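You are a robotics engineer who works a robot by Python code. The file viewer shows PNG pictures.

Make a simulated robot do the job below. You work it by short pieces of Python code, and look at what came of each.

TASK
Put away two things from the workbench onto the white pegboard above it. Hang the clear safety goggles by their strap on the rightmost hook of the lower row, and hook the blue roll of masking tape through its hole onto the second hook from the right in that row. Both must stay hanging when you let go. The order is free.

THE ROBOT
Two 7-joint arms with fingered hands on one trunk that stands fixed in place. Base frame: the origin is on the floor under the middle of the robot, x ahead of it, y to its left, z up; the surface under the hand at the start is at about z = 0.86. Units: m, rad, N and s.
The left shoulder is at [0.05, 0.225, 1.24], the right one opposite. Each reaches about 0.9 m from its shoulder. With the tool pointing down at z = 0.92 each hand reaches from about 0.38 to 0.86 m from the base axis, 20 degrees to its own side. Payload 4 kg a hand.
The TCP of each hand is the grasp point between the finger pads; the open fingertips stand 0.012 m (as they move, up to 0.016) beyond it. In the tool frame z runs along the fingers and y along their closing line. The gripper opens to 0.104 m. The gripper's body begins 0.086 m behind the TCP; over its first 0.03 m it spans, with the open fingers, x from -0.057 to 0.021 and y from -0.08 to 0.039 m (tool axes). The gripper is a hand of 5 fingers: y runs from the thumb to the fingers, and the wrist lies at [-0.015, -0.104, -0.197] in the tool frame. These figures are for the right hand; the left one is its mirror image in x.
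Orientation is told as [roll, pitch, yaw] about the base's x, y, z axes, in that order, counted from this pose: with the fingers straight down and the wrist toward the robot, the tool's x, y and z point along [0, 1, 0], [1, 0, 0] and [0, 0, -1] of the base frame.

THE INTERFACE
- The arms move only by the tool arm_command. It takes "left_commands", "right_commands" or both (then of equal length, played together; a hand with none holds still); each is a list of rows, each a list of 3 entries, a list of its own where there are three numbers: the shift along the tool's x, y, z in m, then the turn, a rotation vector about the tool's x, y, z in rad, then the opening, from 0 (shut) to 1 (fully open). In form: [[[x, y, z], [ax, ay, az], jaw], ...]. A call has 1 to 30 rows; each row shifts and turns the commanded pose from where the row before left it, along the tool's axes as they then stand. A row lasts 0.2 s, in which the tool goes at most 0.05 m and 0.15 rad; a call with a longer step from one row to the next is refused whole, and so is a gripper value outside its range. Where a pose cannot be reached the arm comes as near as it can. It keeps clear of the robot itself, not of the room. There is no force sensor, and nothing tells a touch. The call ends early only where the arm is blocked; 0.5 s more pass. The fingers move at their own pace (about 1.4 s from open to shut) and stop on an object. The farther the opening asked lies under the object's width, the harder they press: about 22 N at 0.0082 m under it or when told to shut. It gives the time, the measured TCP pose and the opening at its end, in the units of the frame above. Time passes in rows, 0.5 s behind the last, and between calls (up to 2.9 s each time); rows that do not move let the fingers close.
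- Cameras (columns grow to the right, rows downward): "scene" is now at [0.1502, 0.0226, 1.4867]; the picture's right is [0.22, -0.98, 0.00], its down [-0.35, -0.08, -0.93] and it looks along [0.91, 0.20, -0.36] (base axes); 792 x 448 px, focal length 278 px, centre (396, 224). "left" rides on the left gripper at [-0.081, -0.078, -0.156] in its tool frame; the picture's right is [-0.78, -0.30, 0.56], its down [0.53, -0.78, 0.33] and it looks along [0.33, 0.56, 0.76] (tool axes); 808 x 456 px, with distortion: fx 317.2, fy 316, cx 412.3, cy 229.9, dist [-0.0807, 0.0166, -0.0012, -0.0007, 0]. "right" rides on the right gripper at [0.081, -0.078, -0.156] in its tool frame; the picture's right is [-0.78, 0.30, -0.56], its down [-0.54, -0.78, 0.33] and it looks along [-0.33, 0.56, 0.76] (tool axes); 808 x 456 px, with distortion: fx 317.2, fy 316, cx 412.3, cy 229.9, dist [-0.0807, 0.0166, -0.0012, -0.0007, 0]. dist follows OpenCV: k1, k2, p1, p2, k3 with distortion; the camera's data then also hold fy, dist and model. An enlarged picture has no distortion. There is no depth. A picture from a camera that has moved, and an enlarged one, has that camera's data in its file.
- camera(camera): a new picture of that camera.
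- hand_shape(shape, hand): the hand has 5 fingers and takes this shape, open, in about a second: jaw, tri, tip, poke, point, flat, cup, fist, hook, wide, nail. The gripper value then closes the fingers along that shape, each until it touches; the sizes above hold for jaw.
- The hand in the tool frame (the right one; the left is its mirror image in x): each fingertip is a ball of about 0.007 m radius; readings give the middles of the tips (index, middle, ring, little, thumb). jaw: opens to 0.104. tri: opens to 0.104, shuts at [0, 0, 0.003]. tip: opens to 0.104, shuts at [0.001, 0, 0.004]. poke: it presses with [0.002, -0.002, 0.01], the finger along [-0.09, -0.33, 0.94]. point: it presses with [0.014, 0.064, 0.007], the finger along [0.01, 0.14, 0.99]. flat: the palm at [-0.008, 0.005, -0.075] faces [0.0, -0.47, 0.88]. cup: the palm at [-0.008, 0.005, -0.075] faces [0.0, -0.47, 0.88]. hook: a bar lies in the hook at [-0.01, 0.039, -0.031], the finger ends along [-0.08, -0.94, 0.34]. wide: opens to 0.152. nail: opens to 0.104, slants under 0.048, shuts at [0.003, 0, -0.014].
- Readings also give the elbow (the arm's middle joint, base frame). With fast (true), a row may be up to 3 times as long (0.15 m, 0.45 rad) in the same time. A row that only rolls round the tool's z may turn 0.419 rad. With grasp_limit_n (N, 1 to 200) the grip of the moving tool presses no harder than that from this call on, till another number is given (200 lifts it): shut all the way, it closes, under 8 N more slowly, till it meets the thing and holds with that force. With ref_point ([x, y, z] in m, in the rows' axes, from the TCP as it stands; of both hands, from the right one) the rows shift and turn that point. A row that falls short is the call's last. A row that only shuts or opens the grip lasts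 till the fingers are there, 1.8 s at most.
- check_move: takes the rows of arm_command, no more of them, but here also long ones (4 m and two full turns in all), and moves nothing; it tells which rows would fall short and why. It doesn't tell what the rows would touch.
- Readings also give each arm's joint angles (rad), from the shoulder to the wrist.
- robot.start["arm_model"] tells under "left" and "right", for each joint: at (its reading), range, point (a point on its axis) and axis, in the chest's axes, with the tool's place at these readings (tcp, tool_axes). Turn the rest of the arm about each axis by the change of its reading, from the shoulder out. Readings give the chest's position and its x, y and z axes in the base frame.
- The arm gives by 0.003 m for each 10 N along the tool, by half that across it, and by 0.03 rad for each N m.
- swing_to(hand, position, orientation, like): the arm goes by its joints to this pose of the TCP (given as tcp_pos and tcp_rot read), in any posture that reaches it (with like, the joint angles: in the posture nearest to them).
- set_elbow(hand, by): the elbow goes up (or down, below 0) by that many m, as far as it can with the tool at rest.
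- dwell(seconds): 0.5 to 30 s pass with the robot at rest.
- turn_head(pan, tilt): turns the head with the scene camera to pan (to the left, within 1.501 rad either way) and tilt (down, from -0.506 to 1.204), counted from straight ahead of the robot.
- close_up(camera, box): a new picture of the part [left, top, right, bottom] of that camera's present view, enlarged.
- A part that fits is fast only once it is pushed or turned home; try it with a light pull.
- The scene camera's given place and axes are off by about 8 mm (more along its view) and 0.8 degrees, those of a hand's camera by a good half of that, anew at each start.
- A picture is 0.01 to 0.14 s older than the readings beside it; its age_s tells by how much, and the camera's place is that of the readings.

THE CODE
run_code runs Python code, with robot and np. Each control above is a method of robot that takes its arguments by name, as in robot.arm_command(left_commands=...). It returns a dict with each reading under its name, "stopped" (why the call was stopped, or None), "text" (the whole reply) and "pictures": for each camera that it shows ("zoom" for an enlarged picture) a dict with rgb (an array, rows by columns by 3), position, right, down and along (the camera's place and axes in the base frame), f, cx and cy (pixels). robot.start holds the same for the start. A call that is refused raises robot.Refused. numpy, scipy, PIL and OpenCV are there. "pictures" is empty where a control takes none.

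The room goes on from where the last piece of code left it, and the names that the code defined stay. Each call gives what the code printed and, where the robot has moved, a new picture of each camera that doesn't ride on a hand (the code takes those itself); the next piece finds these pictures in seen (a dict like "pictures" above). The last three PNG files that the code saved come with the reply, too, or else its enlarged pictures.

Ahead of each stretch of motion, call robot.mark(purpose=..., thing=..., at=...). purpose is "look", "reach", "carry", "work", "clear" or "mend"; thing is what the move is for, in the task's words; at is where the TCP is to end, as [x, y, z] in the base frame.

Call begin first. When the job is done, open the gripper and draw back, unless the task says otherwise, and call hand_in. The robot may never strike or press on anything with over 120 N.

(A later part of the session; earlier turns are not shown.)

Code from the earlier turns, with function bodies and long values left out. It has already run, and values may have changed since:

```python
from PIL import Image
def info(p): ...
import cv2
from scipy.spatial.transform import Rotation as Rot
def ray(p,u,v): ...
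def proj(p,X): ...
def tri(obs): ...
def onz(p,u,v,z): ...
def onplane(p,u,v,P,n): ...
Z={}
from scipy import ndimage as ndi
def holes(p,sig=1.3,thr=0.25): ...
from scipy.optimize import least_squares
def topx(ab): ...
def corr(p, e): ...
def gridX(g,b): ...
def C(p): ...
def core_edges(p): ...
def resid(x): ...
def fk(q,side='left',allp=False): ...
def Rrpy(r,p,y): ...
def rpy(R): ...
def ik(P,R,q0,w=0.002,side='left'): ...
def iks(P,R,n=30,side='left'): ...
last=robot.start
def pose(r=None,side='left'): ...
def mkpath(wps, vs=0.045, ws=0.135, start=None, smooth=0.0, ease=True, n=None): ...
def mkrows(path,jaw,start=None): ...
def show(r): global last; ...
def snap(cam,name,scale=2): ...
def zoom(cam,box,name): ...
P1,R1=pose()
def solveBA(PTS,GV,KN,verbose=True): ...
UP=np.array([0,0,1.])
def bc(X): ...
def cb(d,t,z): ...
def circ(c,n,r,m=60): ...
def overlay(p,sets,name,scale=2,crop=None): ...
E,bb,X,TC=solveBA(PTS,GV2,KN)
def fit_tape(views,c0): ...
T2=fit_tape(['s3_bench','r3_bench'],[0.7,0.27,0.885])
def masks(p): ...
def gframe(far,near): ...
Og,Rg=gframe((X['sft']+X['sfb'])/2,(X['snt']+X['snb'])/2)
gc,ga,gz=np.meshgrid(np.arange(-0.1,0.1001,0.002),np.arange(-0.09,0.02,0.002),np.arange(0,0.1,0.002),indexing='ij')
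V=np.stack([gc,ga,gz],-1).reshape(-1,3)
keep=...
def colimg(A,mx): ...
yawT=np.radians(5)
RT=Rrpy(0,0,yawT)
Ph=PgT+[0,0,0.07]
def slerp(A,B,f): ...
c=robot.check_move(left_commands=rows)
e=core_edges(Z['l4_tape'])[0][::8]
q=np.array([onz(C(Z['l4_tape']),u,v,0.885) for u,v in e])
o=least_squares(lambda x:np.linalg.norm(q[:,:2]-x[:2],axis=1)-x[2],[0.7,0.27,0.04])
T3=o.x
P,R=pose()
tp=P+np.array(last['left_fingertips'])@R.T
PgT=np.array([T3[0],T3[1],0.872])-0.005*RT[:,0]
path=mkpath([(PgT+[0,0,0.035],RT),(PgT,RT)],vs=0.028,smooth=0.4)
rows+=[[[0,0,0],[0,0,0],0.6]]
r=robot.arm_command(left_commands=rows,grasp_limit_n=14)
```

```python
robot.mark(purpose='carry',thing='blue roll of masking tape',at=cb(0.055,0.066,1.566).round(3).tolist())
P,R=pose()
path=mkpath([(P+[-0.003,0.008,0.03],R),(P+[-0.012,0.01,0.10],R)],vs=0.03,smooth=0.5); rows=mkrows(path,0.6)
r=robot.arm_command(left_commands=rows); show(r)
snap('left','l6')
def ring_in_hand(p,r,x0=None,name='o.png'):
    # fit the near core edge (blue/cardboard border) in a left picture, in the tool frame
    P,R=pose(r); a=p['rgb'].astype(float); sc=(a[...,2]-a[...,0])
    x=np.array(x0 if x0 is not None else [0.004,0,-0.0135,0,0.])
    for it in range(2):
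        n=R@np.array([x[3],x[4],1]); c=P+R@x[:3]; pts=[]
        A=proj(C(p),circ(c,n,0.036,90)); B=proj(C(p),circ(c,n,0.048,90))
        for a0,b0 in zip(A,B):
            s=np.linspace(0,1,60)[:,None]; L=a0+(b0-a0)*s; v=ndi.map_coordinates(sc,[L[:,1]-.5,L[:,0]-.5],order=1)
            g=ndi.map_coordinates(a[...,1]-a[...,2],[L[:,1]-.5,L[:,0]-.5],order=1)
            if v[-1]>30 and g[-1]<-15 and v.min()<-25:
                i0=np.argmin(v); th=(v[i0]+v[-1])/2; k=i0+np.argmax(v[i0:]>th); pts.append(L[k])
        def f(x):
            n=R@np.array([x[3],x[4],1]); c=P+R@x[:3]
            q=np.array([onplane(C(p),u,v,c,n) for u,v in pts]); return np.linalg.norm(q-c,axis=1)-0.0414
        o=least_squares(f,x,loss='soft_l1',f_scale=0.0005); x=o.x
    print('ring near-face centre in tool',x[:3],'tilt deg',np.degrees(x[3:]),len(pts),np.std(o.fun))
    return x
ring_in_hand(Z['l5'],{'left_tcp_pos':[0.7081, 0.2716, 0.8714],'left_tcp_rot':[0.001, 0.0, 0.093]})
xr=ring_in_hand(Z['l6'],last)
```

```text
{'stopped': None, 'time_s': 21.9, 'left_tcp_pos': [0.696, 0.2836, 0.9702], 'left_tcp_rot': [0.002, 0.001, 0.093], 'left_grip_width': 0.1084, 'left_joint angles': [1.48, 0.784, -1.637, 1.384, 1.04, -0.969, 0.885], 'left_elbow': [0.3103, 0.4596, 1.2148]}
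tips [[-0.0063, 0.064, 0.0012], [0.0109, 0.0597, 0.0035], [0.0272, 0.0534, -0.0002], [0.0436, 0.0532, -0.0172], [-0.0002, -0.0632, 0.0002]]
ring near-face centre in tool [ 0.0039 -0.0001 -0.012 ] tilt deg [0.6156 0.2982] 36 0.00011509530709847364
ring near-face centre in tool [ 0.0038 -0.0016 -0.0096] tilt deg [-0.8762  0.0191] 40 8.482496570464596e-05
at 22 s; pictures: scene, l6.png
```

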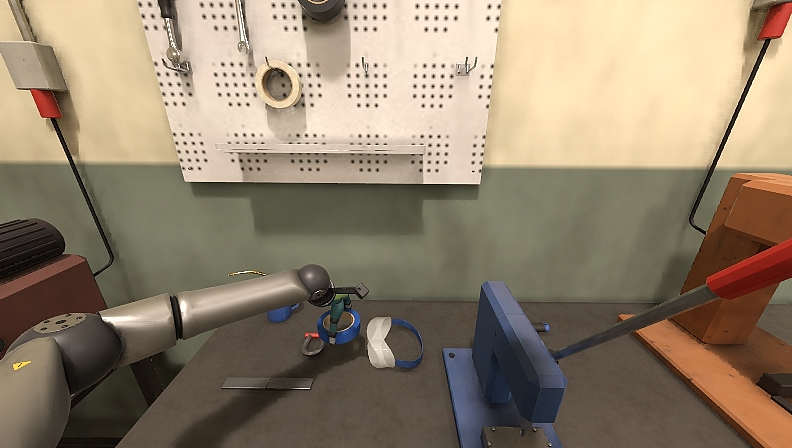

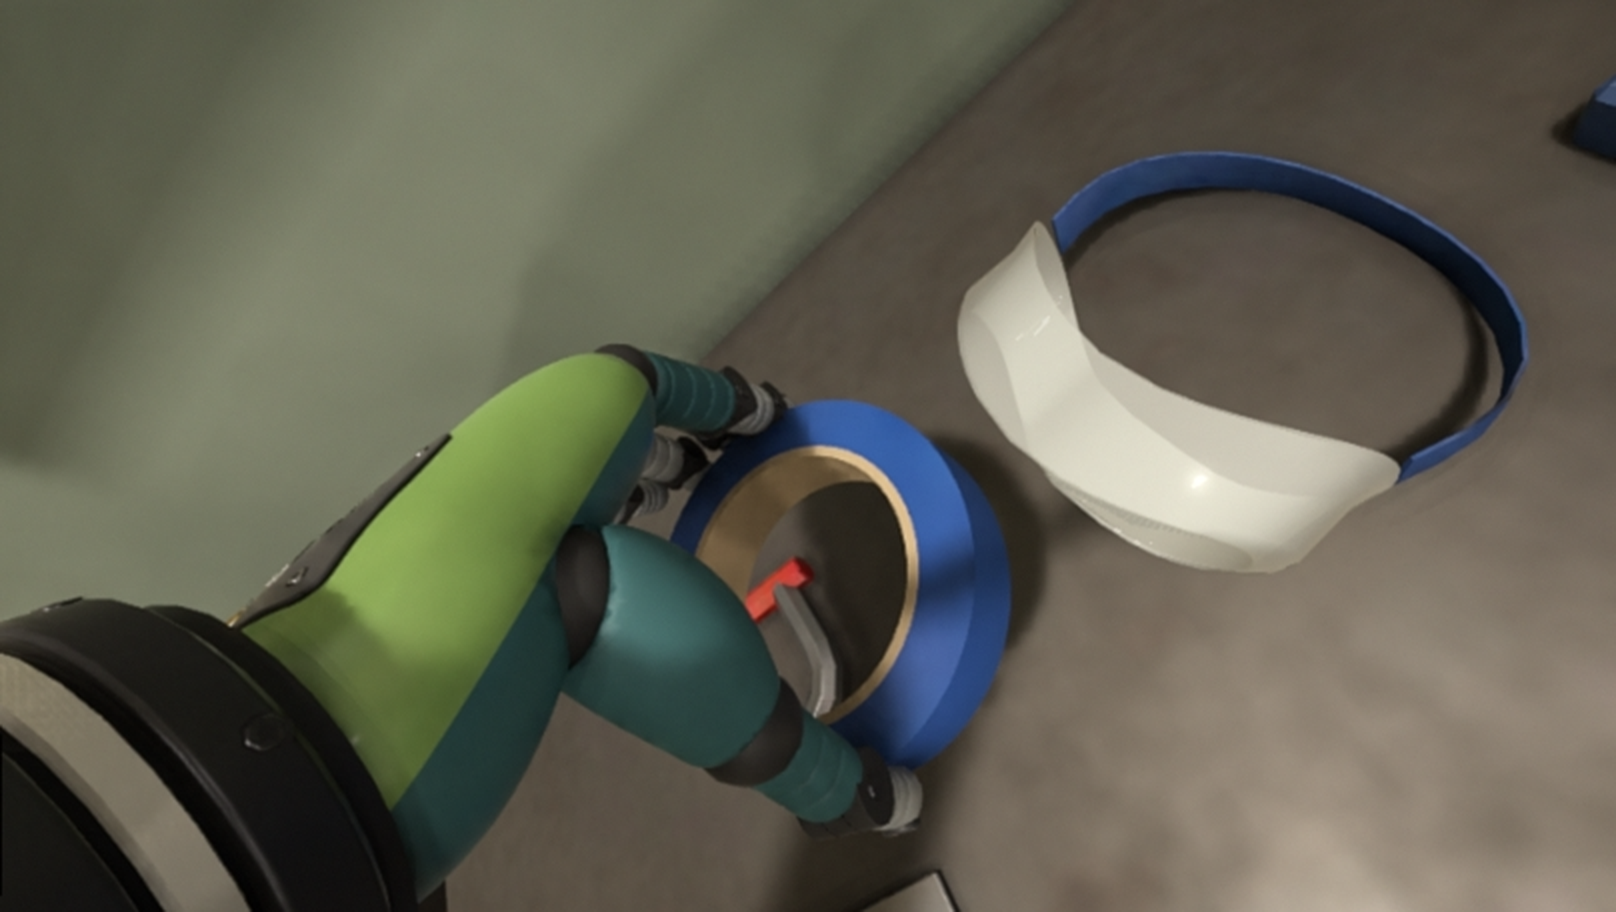

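```python
snap('left','l6b'); ring_in_hand(Z['l6b'],last,xr)
r=robot.dwell(seconds=0.7); show(r)
snap('left','l7'); xr=ring_in_hand(Z['l7'],last,xr)
import os
for f in('l6b.png','l7.png'): os.remove(f)
```

```text
ring near-face centre in tool [ 0.0038 -0.0016 -0.0096] tilt deg [-0.821  -0.1615] 43 8.882362559742452e-05
{'stopped': None, 'time_s': 22.6, 'left_tcp_pos': [0.6962, 0.2836, 0.97], 'left_tcp_rot': [0.002, 0.001, 0.093], 'left_grip_width': 0.1084, 'left_joint angles': [1.48, 0.784, -1.637, 1.382, 1.042, -0.969, 0.883], 'left_elbow': [0.3103, 0.4596, 1.2148]}
tips [[-0.0063, 0.064, 0.0012], [0.0109, 0.0597, 0.0035], [0.0272, 0.0534, -0.0002], [0.0436, 0.0532, -0.0172], [-0.0002, -0.0632, 0.0002]]
ring near-face centre in tool [ 0.0035 -0.0021 -0.0105] tilt deg [-0.9704 -0.6059] 43 8.44483517843265e-05
at 23 s; pictures: scene
```

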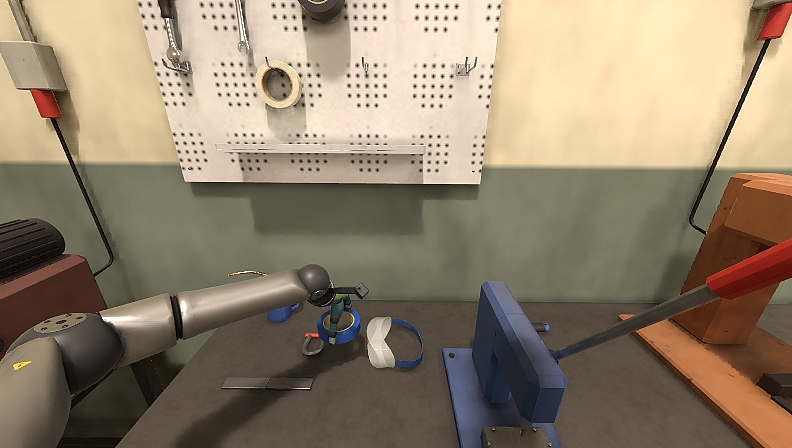

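```python
SH=np.array([0.05,0.225,1.24]); WR=np.array([0.015,-0.104,-0.197])
def Rhang(dyaw,down,roll):
    # tool z toward the board; roll>0 turns the fingers to the left
    return Rot.from_euler('z',bb[1]+np.radians(dyaw)).as_matrix()@Rot.from_euler('y',np.radians(down)).as_matrix()@Rot.from_euler('x',-np.radians(roll)).as_matrix()@Rrpy(0,-np.pi/2,0)
rc=np.array([xr[0],xr[1],xr[2]+0.0125])
def tcp_for(R,d,t,ztop,rc=rc):
    # ring's hole top (mid-plane) at board coords
    up=UP-R[:,2]*(UP@R[:,2]); up/=np.linalg.norm(up)
    return cb(d,t,ztop)-0.038*up-R@rc
for dyaw,down,roll in[(0,0,0),(0,5,0),(0,5,15),(-5,5,15),(-8,5,20),(-8,0,20),(-10,5,25),(-5,8,15)]:
    R=Rhang(dyaw,down,roll)
    print(dyaw,down,roll,[round(np.linalg.norm(tcp_for(R,d,0.066,z)+R@WR-SH),4) for d,z in[(0.061,1.629),(0.053,1.601)]],R.T@(X['tip2']-tcp_for(R,0.053,0.066,1.601)))
```

```text
0 0 0 [np.float64(0.6805), np.float64(0.6782)] [ 0.003   0.0524 -0.0275]
0 5 0 [np.float64(0.677), np.float64(0.6737)] [ 0.003   0.0497 -0.0288]
0 5 15 [np.float64(0.6829), np.float64(0.6797)] [-0.0104  0.0479 -0.0288]
-5 5 15 [np.float64(0.6784), np.float64(0.6751)] [-0.0129  0.0472 -0.0286]
-8 5 20 [np.float64(0.678), np.float64(0.6747)] [-0.0185  0.0451 -0.0284]
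-8 0 20 [np.float64(0.6815), np.float64(0.6791)] [-0.0194  0.0475 -0.0271]
-10 5 25 [np.float64(0.6784), np.float64(0.6749)] [-0.0235  0.0426 -0.0283]
-5 8 15 [np.float64(0.6774), np.float64(0.6736)] [-0.0124  0.0456 -0.0293]
at 23 s; pictures: none, as the robot has not moved
```

```python
RH=Rhang(-5,9,12)
Ppre=tcp_for(RH,0.125,0.066,1.630); Pin=tcp_for(RH,0.065,0.066,1.628); Prest=tcp_for(RH,0.054,0.066,1.603)
print(Ppre,Pin,Prest,[np.linalg.norm(p+RH@WR-SH) for p in(Pin,Prest)])
robot.mark(purpose='carry',thing='blue roll of masking tape',at=Prest.round(3).tolist())
P,R=pose()
path=mkpath([(cb(0.225,0.085,1.41),slerp(R,RH,0.9)),(Ppre,RH)],vs=0.04,ws=0.12,smooth=1.2); rows=mkrows(path,0.6)
for p,r_ in path[7:]: print(bc(p),bc(p+r_@np.array([0,0.075,0.015])),bc(p+r_@np.array([0,-0.075,0.015])))
c=robot.check_move(left_commands=mkrows(path+[(Pin,RH),(Prest,RH)],0.6)); print(len(rows),c['text'])
if 'every row' in c['text']:
    r=robot.arm_command(left_commands=rows); show(r)
    snap('left','l8'); zoom('scene',[280,10,480,123],'s8'); xr=ring_in_hand(Z['l8'],last,xr)
```

```text
[0.8106 0.2409 1.5956] [0.8692 0.2536 1.5936] [0.88   0.256  1.5686] [np.float64(0.6722753873104859), np.float64(0.6721377517116477)]
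[0.2285 0.0998 1.2643] [0.1673 0.1024 1.3102] [0.2672 0.0939 1.1986]
[0.2275 0.0958 1.3033] [0.1718 0.1005 1.3555] [0.2587 0.0878 1.2339]
[0.2259 0.0919 1.3421] [0.1763 0.0986 1.3999] [0.2494 0.0818 1.27  ]
[0.2223 0.0879 1.3804] [0.1786 0.0966 1.4426] [0.2386 0.0761 1.3066]
[0.2144 0.0839 1.4177] [0.1755 0.094  1.4827] [0.225  0.0708 1.3431]
[0.2015 0.0799 1.4537] [0.1659 0.091  1.5205] [0.2083 0.066  1.3788]
[0.1855 0.0759 1.489 ] [0.1522 0.0876 1.5568] [0.1897 0.0614 1.414 ]
[0.1683 0.0719 1.5239] [0.137  0.0841 1.5926] [0.1705 0.0569 1.449 ]
[0.151  0.0679 1.5589] [0.1215 0.0806 1.6283] [0.1511 0.0525 1.484 ]
[0.1388 0.0651 1.5833] [0.1106 0.0782 1.6532] [0.1376 0.0494 1.5085]
[0.1328 0.0637 1.5956] [0.1052 0.0769 1.6657] [0.1308 0.0479 1.5208]
18 every row is in reach
left fingertips at the last pose, as now bent (base frame): [[0.89, 0.262, 1.63], [0.89, 0.278, 1.623], [0.882, 0.291, 1.614], [0.863, 0.305, 1.614], [0.872, 0.239, 1.508]]
{'stopped': None, 'time_s': 26.6, 'left_tcp_pos': [0.81, 0.2385, 1.5967], 'left_tcp_rot': [-0.912, -1.311, 1.049], 'left_grip_width': 0.1098, 'left_joint angles': [1.946, 0.433, -1.353, 0.976, -0.094, -0.757, 1.559], 'left_elbow': [0.3521, 0.3543, 1.3653]}
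tips [[-0.0057, 0.0607, 0.0026], [0.0109, 0.0597, 0.0035], [0.0277, 0.0526, 0.0005], [0.0436, 0.0532, -0.0172], [-0.0003, -0.0603, -0.0005]]
ring near-face centre in tool [ 0.0047 -0.0005 -0.0068] tilt deg [ 2.3787 -1.2181] 42 6.404216094577718e-05
at 27 s; pictures: scene, l8.png, s8.png
```

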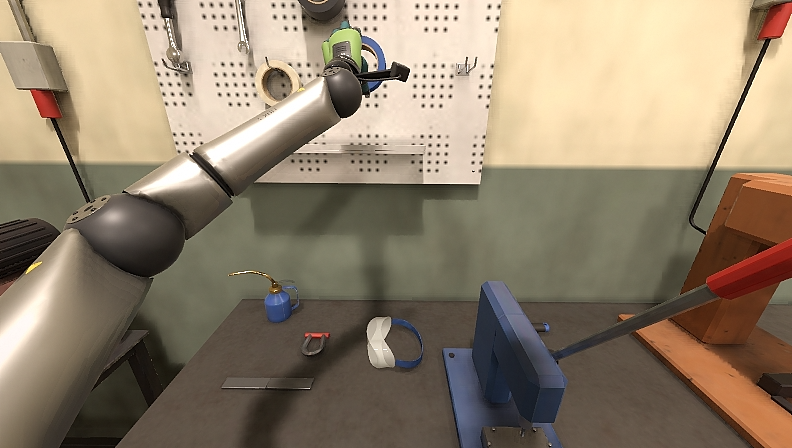

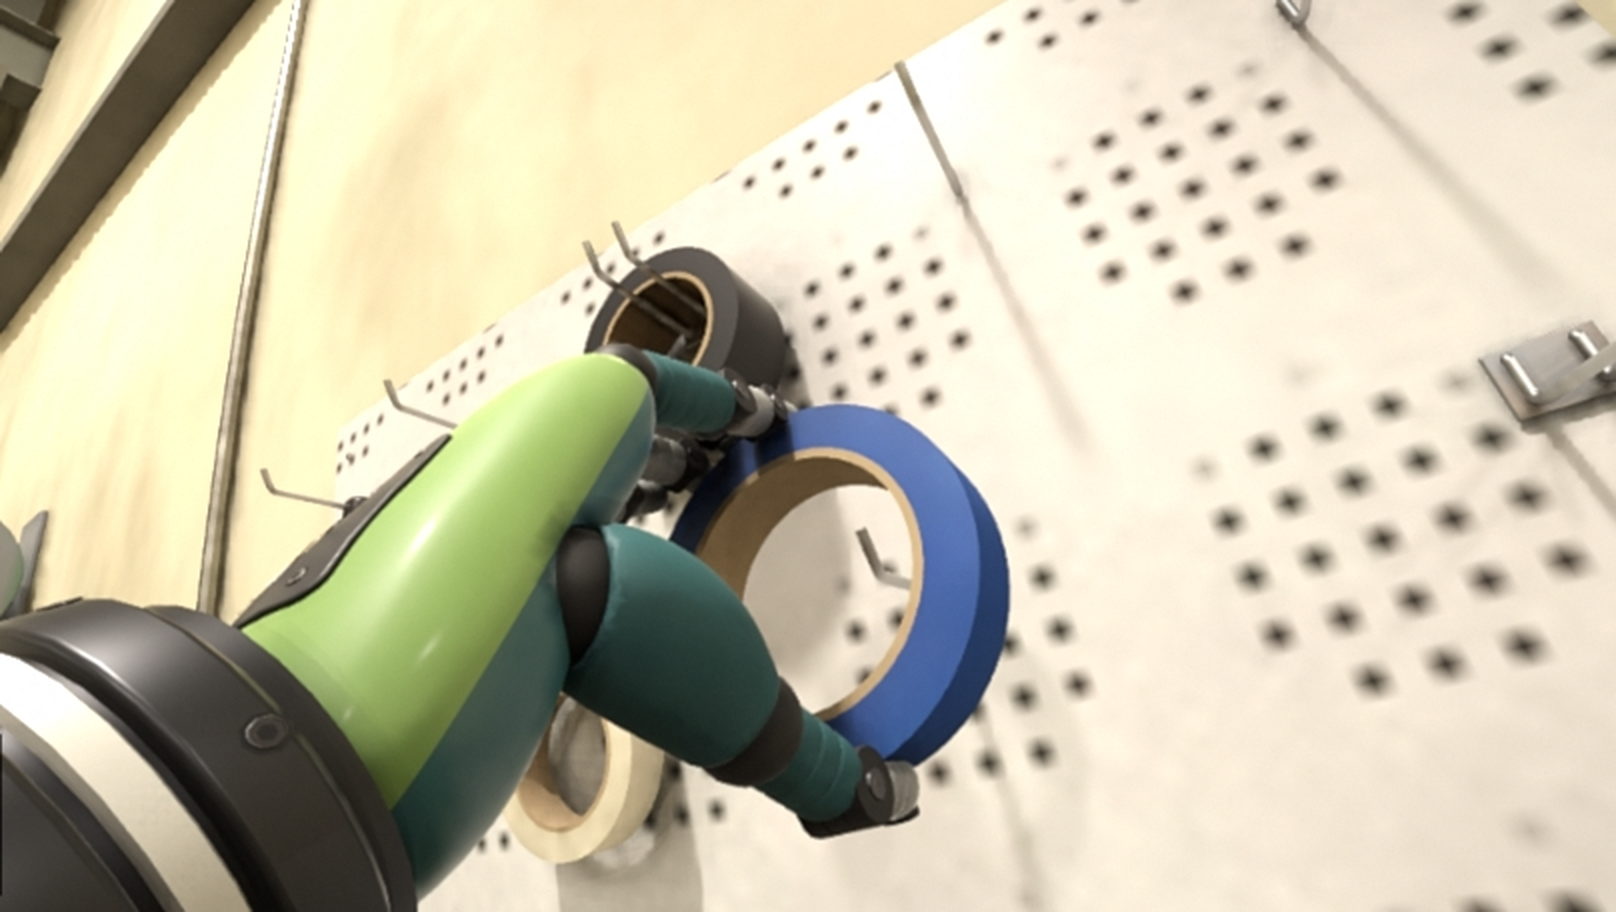

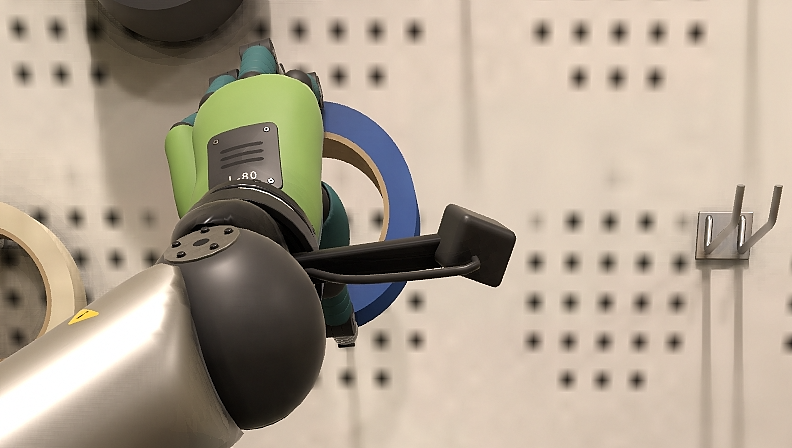

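```python
print(proj(C(Z['l8']),[X['tip2'],X['bend2']])*2)
t2,e2=tri([(C(Z['s_hook2']),378,175),(C(Z['l3_hook2']),218,129),(C(Z['l8']),431,265.5)]); print(bc(t2),e2)
rc=np.array([0.0045,-0.001,-0.008+0.0125])
Pin=tcp_for(RH,0.063,0.066,1.628,rc); Prest=tcp_for(RH,0.051,0.066,1.603,rc)
print([np.linalg.norm(p+RH@WR-SH) for p in(Pin,Prest)])
robot.mark(purpose='carry',thing='blue roll of masking tape',at=Prest.round(3).tolist())
path=mkpath([(Pin,RH),(Prest,RH)],vs=0.014,smooth=0.4); rows=mkrows(path,0.6)
for p,r_ in path: print(bc(p+r_@rc))
c=robot.check_move(left_commands=rows); print(c['text'])
if 'every row' in c['text'] and max(e2)<0.004:
    r=robot.arm_command(left_commands=rows); show(r)
    snap('left','l9'); xr=ring_in_hand(Z['l9'],last,xr); zoom('left',[300,160,560,400],'l9z'); P,R=pose(); print(P-Prest,bc(P+R@rc))
```

```text
[[858.9308 532.3863]
 [877.4334 576.5601]]
[0.0813 0.0655 1.6179] [0.0006, 0.0005, 0.0008]
[np.float64(0.6716802720286252), np.float64(0.6724529413959662)]
[0.122  0.0654 1.5937]
[0.1087 0.0657 1.5929]
[0.0954 0.066  1.5921]
[0.0821 0.0662 1.5912]
[0.0701 0.0665 1.5885]
[0.063  0.0665 1.5782]
[0.059  0.0665 1.5697]
[0.0569 0.0665 1.5655]
every row is in reach
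left fingertips at the last pose, as now bent (base frame): [[0.891, 0.264, 1.627], [0.89, 0.28, 1.621], [0.884, 0.294, 1.612], [0.864, 0.307, 1.612], [0.873, 0.242, 1.509]]
{'stopped': None, 'time_s': 28.6, 'left_tcp_pos': [0.8772, 0.2594, 1.5716], 'left_tcp_rot': [-0.947, -1.308, 1.092], 'left_grip_width': 0.1084, 'left_joint angles': [1.909, 0.211, -1.326, 0.454, -0.34, -0.475, 1.775], 'left_elbow': [0.3749, 0.2812, 1.3588]}
tips [[-0.0056, 0.0616, 0.0007], [0.0109, 0.0597, 0.0035], [0.0277, 0.0526, 0.0005], [0.0436, 0.0532, -0.0172], [0.0003, -0.0603, -0.0002]]
ring near-face centre in tool [ 0.0026 -0.0027 -0.0088] tilt deg [ 5.2189 -3.039 ] 40 4.9114125952254503e-05
[-0.0033  0.0043  0.0035] [0.0592 0.0715 1.569 ]
at 29 s; pictures: scene, l9.png, l9z.png
```

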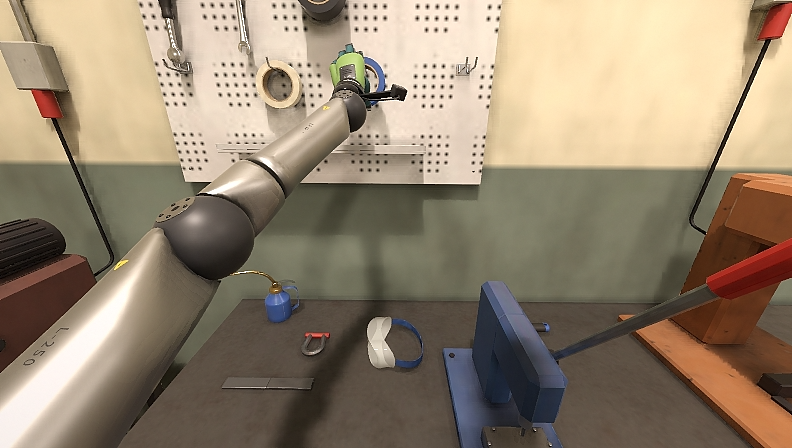

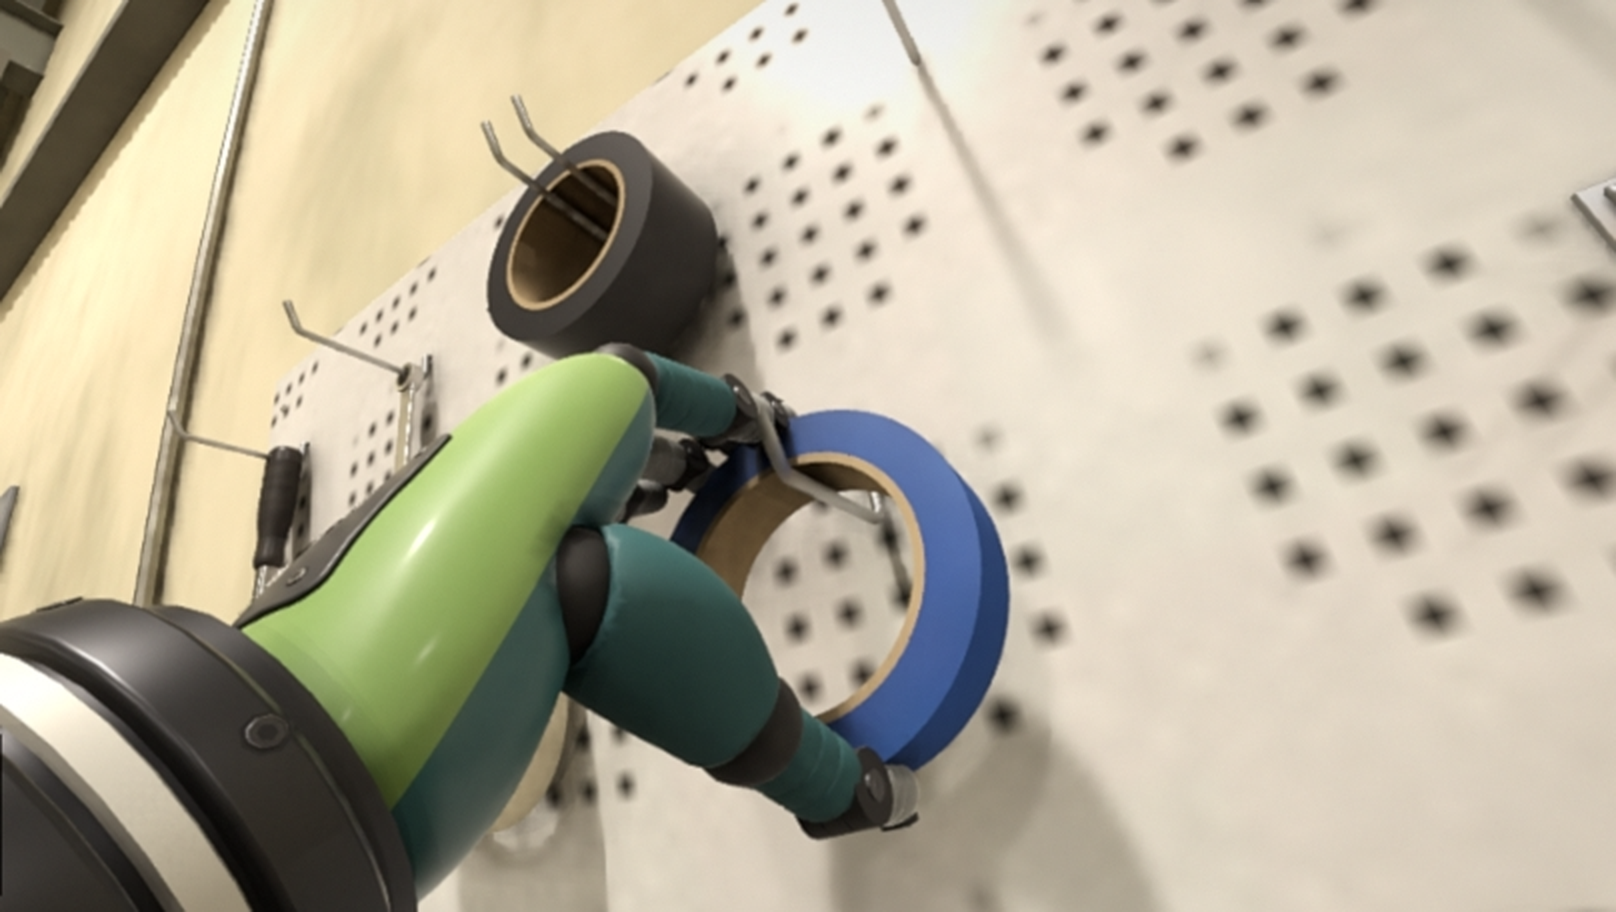

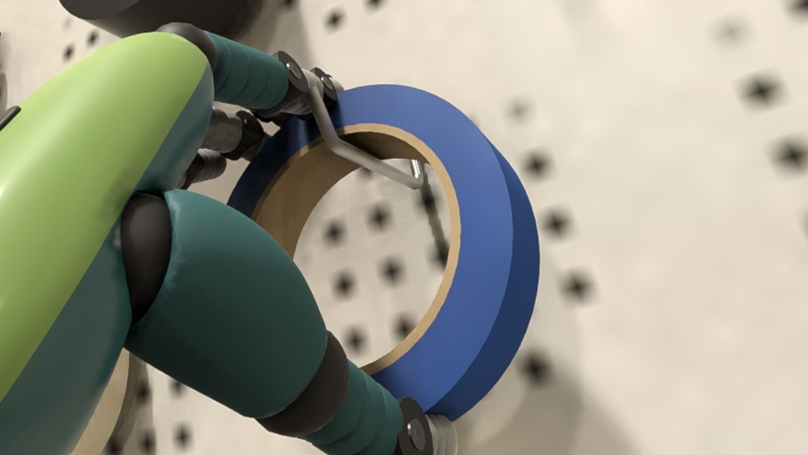

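```python
P,R=pose(); Pb=P-0.10*R[:,2]-0.012*UP
robot.mark(purpose='clear',thing='blue roll of masking tape',at=Pb.round(3).tolist())
path=mkpath([(P-0.05*R[:,2],R),(Pb,R)],vs=0.025,smooth=0.5)
rows=[[[0,0,0],[0,0,0],0.92],[[0,0,0],[0,0,0],0.92]]+mkrows(path,0.92)
r=robot.arm_command(left_commands=rows); show(r)
snap('left','l10'); zoom('scene',[280,10,480,123],'s10')
```

```text
{'stopped': None, 'time_s': 31.6, 'left_tcp_pos': [0.7831, 0.2432, 1.5701], 'left_tcp_rot': [-0.911, -1.311, 1.058], 'left_grip_width': 0.1405, 'left_joint angles': [1.906, 0.539, -1.347, 1.199, -0.106, -0.88, 1.566], 'left_elbow': [0.3419, 0.3886, 1.3481]}
tips [[-0.0057, 0.0781, -0.01], [0.0109, 0.0776, -0.0079], [0.0283, 0.0769, -0.011], [0.0441, 0.0728, -0.0328], [0.0002, -0.078, -0.0085]]
at 32 s; pictures: scene, l10.png, s10.png
```

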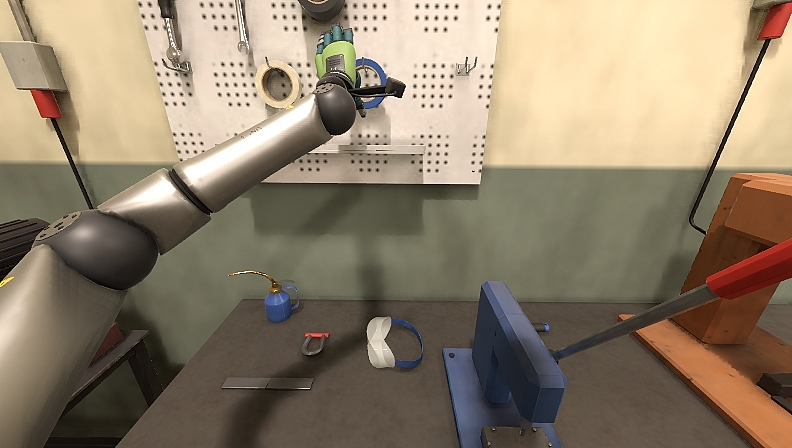

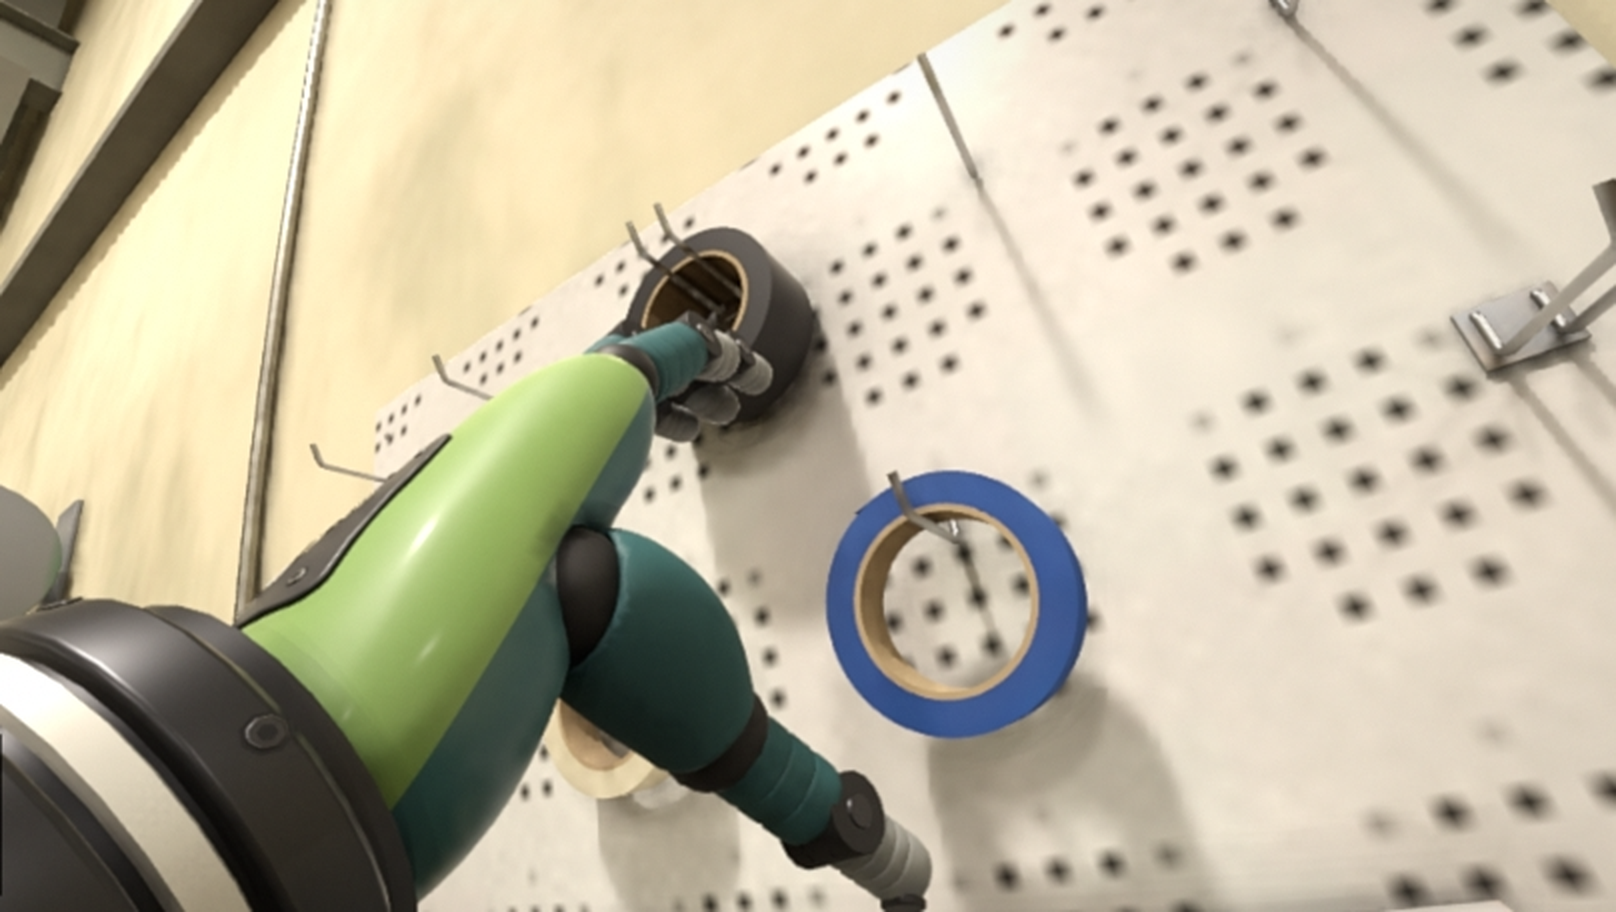

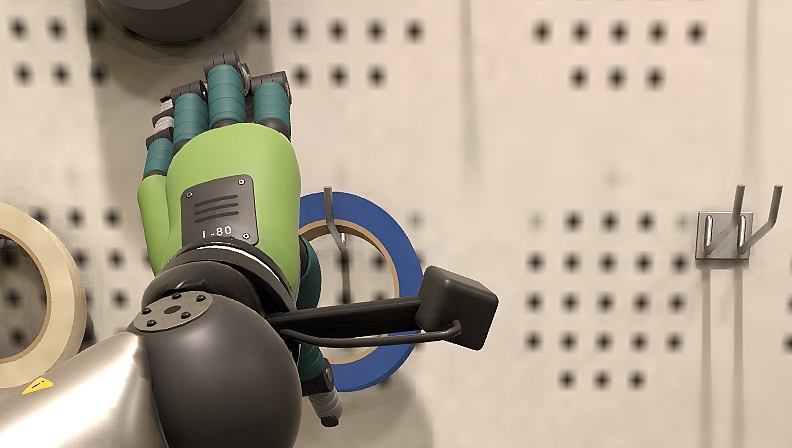

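```python
def tt(obs): 
    x,e=tri([(C(p),u,v) for p,u,v in obs]); return x,e
for n_,o_ in {'MCP':[(Z['l1'],632/2,366/2),(Z['s1_hand'],467,128)],'PIP':[(Z['l1_tape'],152,22),(Z['s1_hand'],508,190)],'DIP':[(Z['l1_tape'],224,93),(Z['s1_hand'],506,230)],'thIP':[(Z['l1'],852/2,690/2),(Z['s1_hand'],328,326)],'thMCP':[(Z['l1'],762/2,712/2),(Z['s1_hand'],302,278)]}.items():
    x,e=tt(o_); print(n_,R1.T@(x-P1),e)
zoom('scene',[345,305,445,380],'s10_gog')
ft=tt([(Z['l4_gog'],209,106),(Z['s3_bench'],540,74),(Z['r3_bench'],568,266),(Z['l5'],940/2,65/2),(Z['l6'],1052/2,218/2)]); print(ft)
fb=tt([(Z['l4_gog'],218,138),(Z['s3_bench'],535,101),(Z['l5'],961/2,121/2)]); print(fb)
nt=tt([(Z['l4_gog'],543,327),(Z['s3_bench'],561,287),(Z['r3_bench'],465,438),(Z['l5'],1499/2,340/2)]); print(nt)
Og2,Rg2=gframe(ft[0],nt[0]); print(Og2,Rg2)
# carve again with the later views
keep2=keep.copy()
for k,(u,v) in {'l4_gog':(300,330),'l5':(560,220),'l6':(580,230),'s3_bench':(470,200)}.items():
    a=cv2.GaussianBlur(Z[k]['rgb'],(3,3),0).astype(int)
    w=((a[...,1]>(128 if k in('l5','l6') else 158))&(a[...,0]>=a[...,1]-4)&(a[...,0]-a[...,1]<16)).astype(np.uint8)
    w=cv2.morphologyEx(w,cv2.MORPH_OPEN,np.ones((3,3),np.uint8)); lab,_=ndi.label(w); w=ndi.binary_fill_holes(lab==lab[v,u]); w=ndi.binary_dilation(w,iterations=3)
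    for sgn in(1,-1):
        uv=proj(C(Z[k]),Og2+(V*[sgn,1,1])@Rg2.T); u=np.clip(uv[:,0].astype(int),0,w.shape[1]-1); v=np.clip(uv[:,1].astype(int),0,w.shape[0]-1); keep2&=w[v,u]
    print(k,keep2.sum())
K=keep2.reshape(gc.shape)
i1=colimg((K*gz).max(2).T,0.09); i2=colimg((K*(0.02-ga)).max(1).T[::-1],0.11)
secs=[cv2.resize((255-255*K[i].T[::-1]).astype(np.uint8),None,fx=4,fy=4,interpolation=cv2.INTER_NEAREST) for i in(50,55,60,65,72,80)]
Image.fromarray(np.vstack([i1,i2])).save('c1.png'); Image.fromarray(np.hstack(secs)).save('c2.png')
for i in(50,55,60,65,70,75,80,85):
    S=K[i]
    if S.any():
        aa,zz=ga[i][S],gz[i][S]; up=(zz>0.062)
        if up.any(): print(round(gc[i,0,0],3),'a',aa.min().round(3),aa.max().round(3),'z',zz.min().round(3),zz.max().round(3),'top a',aa[up].min().round(3),aa[up].max().round(3))
```

```text
MCP [-0.0138  0.0321 -0.0787] [0.0016, 0.0016]
PIP [-0.0204  0.042  -0.0368] [0.0002, 0.0002]
DIP [-0.0174  0.0385 -0.0107] [0.0001, 0.0001]
thIP [-0.0099 -0.0389 -0.0181] [0.0008, 0.0008]
thMCP [-0.0049 -0.0425 -0.0477] [0.0007, 0.0007]
(array([0.8233, 0.1709, 0.9051]), [0.0007, 0.0009, 0.0002, 0.0007, 0.0002])
(array([0.8209, 0.1738, 0.886 ]), [0.0006, 0.0003, 0.0009])
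(array([0.6767, 0.1258, 0.9043]), [0.0004, 0.0007, 0.0006, 0.0008])
[0.75   0.1484 0.86  ] [[ 0.9558  0.2939  0.    ]
 [ 0.2939 -0.9558  0.    ]
 [ 0.      0.      1.    ]]
l4_gog 39630
l5 39508
l6 39288
s3_bench 39120
0.0 a -0.076 -0.026 z 0.0 0.084 top a -0.076 -0.034
0.01 a -0.074 -0.03 z 0.0 0.08 top a -0.074 -0.034
0.02 a -0.074 -0.03 z 0.0 0.078 top a -0.074 -0.032
0.03 a -0.072 -0.026 z 0.0 0.076 top a -0.07 -0.03
0.04 a -0.068 -0.02 z 0.0 0.072 top a -0.068 -0.026
0.05 a -0.062 -0.014 z 0.0 0.07 top a -0.062 -0.02
0.06 a -0.056 -0.01 z 0.002 0.066 top a -0.056 -0.018
at 32 s; pictures: s10_gog.png, c1.png, c2.png
```

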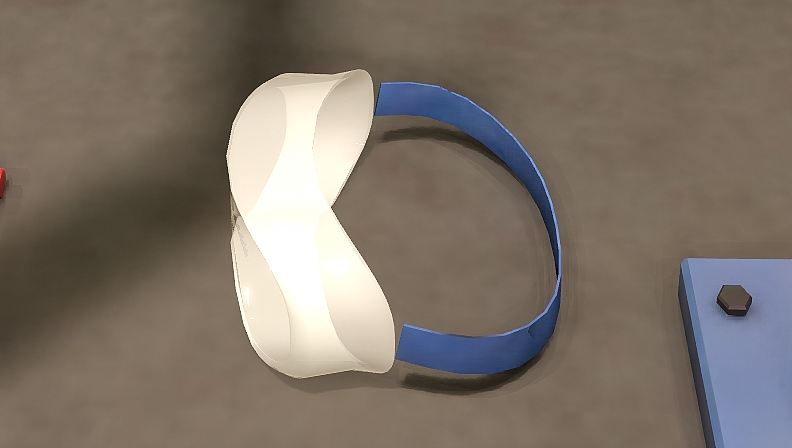

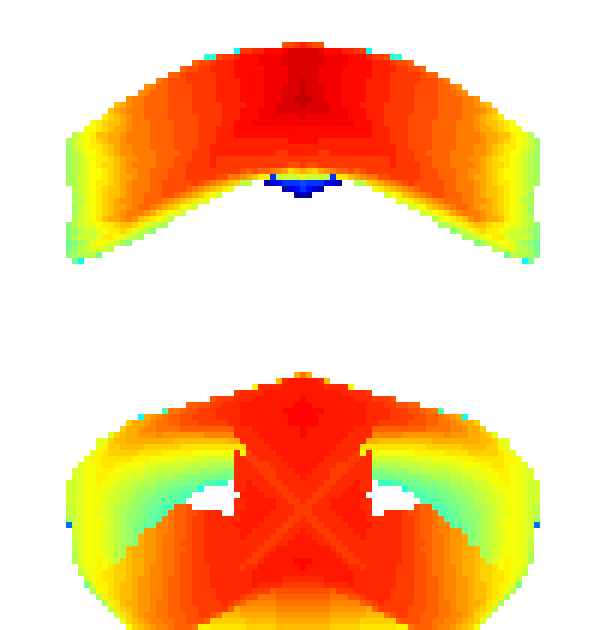

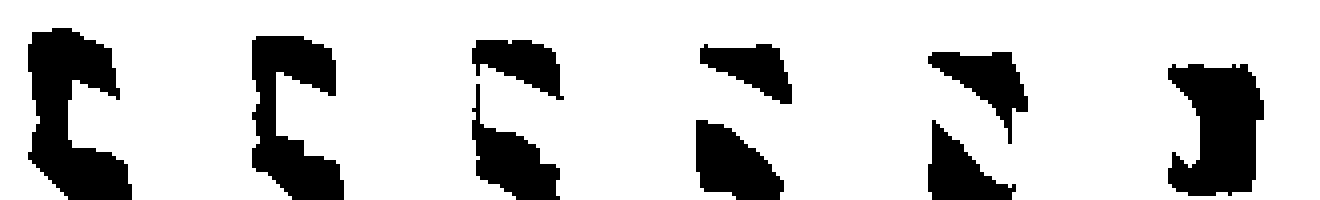

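```python
from scipy.optimize import brentq
def hit(p,u,v,O,Rm,fa):
    o,d=ray(C(p),u,v); o=(o-O)@Rm; d=d@Rm
    ss=np.linspace(0.1,0.7,1200); q=o+ss[:,None]*d; f=q[:,1]-fa(q[:,0]); k=np.nonzero((f[:-1]<0)&(f[1:]>=0)&(abs(q[1:,0])<0.09))[0]
    return q[k[0]] if len(k) else None
af=lambda c:-0.0725+4.9*c**2; ar=lambda c:-0.035+6.2*c**2
for u,v in[(160,331),(200,324),(245,312),(290,290),(330,272),(385,262),(420,275)]: print('front top',hit(Z['l1_gog'],u,v,Og,Rg,af))
for u,v in[(158,234),(195,234),(250,216),(300,190),(350,163),(400,143),(440,139)]: print('rear top',hit(Z['l1_gog'],u,v,Og,Rg,ar))
for u,v in[(270,432),(278,420),(295,412),(340,410),(390,413),(420,408)]: print('front bottom',hit(Z['l1_gog'],u,v,Og,Rg,af))
for u,v in[(185,92),(220,76),(280,38),(320,5)]: print('l2 rear top',hit(Z['l2_gog'],u,v,Og,Rg,ar))
for u,v in[(150,222),(200,200),(262,166),(330,120),(400,92),(450,87)]: print('l2 front top',hit(Z['l2_gog'],u,v,Og,Rg,af))
cs=np.linspace(-0.06,0.06,25); zt=0.072-2.0*cs**2
F=np.stack([cs,af(cs),zt],1); Bk=np.stack([cs,ar(cs),zt],1)
overlay(Z['l4_gog'],[(Og2+F@Rg2.T,(255,0,0)),(Og2+Bk@Rg2.T,(0,160,0))],'o1.png',2)
overlay(Z['s10_gog'],[(Og2+F@Rg2.T,(255,0,0)),(Og2+Bk@Rg2.T,(0,160,0))],'o2.png',2)
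overlay(Z['l1_gog'],[(Og+F@Rg.T,(255,0,0)),(Og+Bk@Rg.T,(0,160,0))],'o3.png',2)
```

```text
front top [ 0.0284 -0.0686  0.0684]
front top [ 0.0016 -0.0726  0.0702]
front top [-0.0192 -0.0707  0.0684]
front top [-0.0379 -0.0654  0.0675]
front top [-0.0518 -0.0597  0.0649]
front top [-0.0656 -0.0518  0.056 ]
front top [-0.0704 -0.0485  0.0444]
rear top None
rear top [ 0.0205 -0.0325  0.0734]
rear top [-0.0111 -0.0344  0.0743]
rear top [-0.0322 -0.0287  0.0729]
rear top [-0.0492 -0.0202  0.0698]
rear top [-0.0627 -0.0107  0.0635]
rear top [-0.0711 -0.0038  0.0551]
front bottom [ 0.0353 -0.0665  0.0034]
front bottom [ 0.0173 -0.0711  0.0148]
front bottom [ 0.0027 -0.0727  0.0193]
front bottom [-0.0165 -0.0713  0.0144]
front bottom [-0.0319 -0.0676  0.0039]
front bottom [-0.0419 -0.0639 -0.0005]
l2 rear top None
l2 rear top [ 0.0175 -0.0331  0.0724]
l2 rear top [-0.0114 -0.0344  0.0728]
l2 rear top [-0.0257 -0.031   0.0726]
l2 front top [ 0.042  -0.0639  0.0661]
l2 front top [ 0.0055 -0.0724  0.069 ]
l2 front top [-0.0198 -0.0706  0.0682]
l2 front top [-0.0413 -0.0643  0.0667]
l2 front top [-0.0566 -0.0572  0.0615]
l2 front top [-0.0643 -0.0523  0.0554]
at 32 s; pictures: o1.png, o2.png, o3.png
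```

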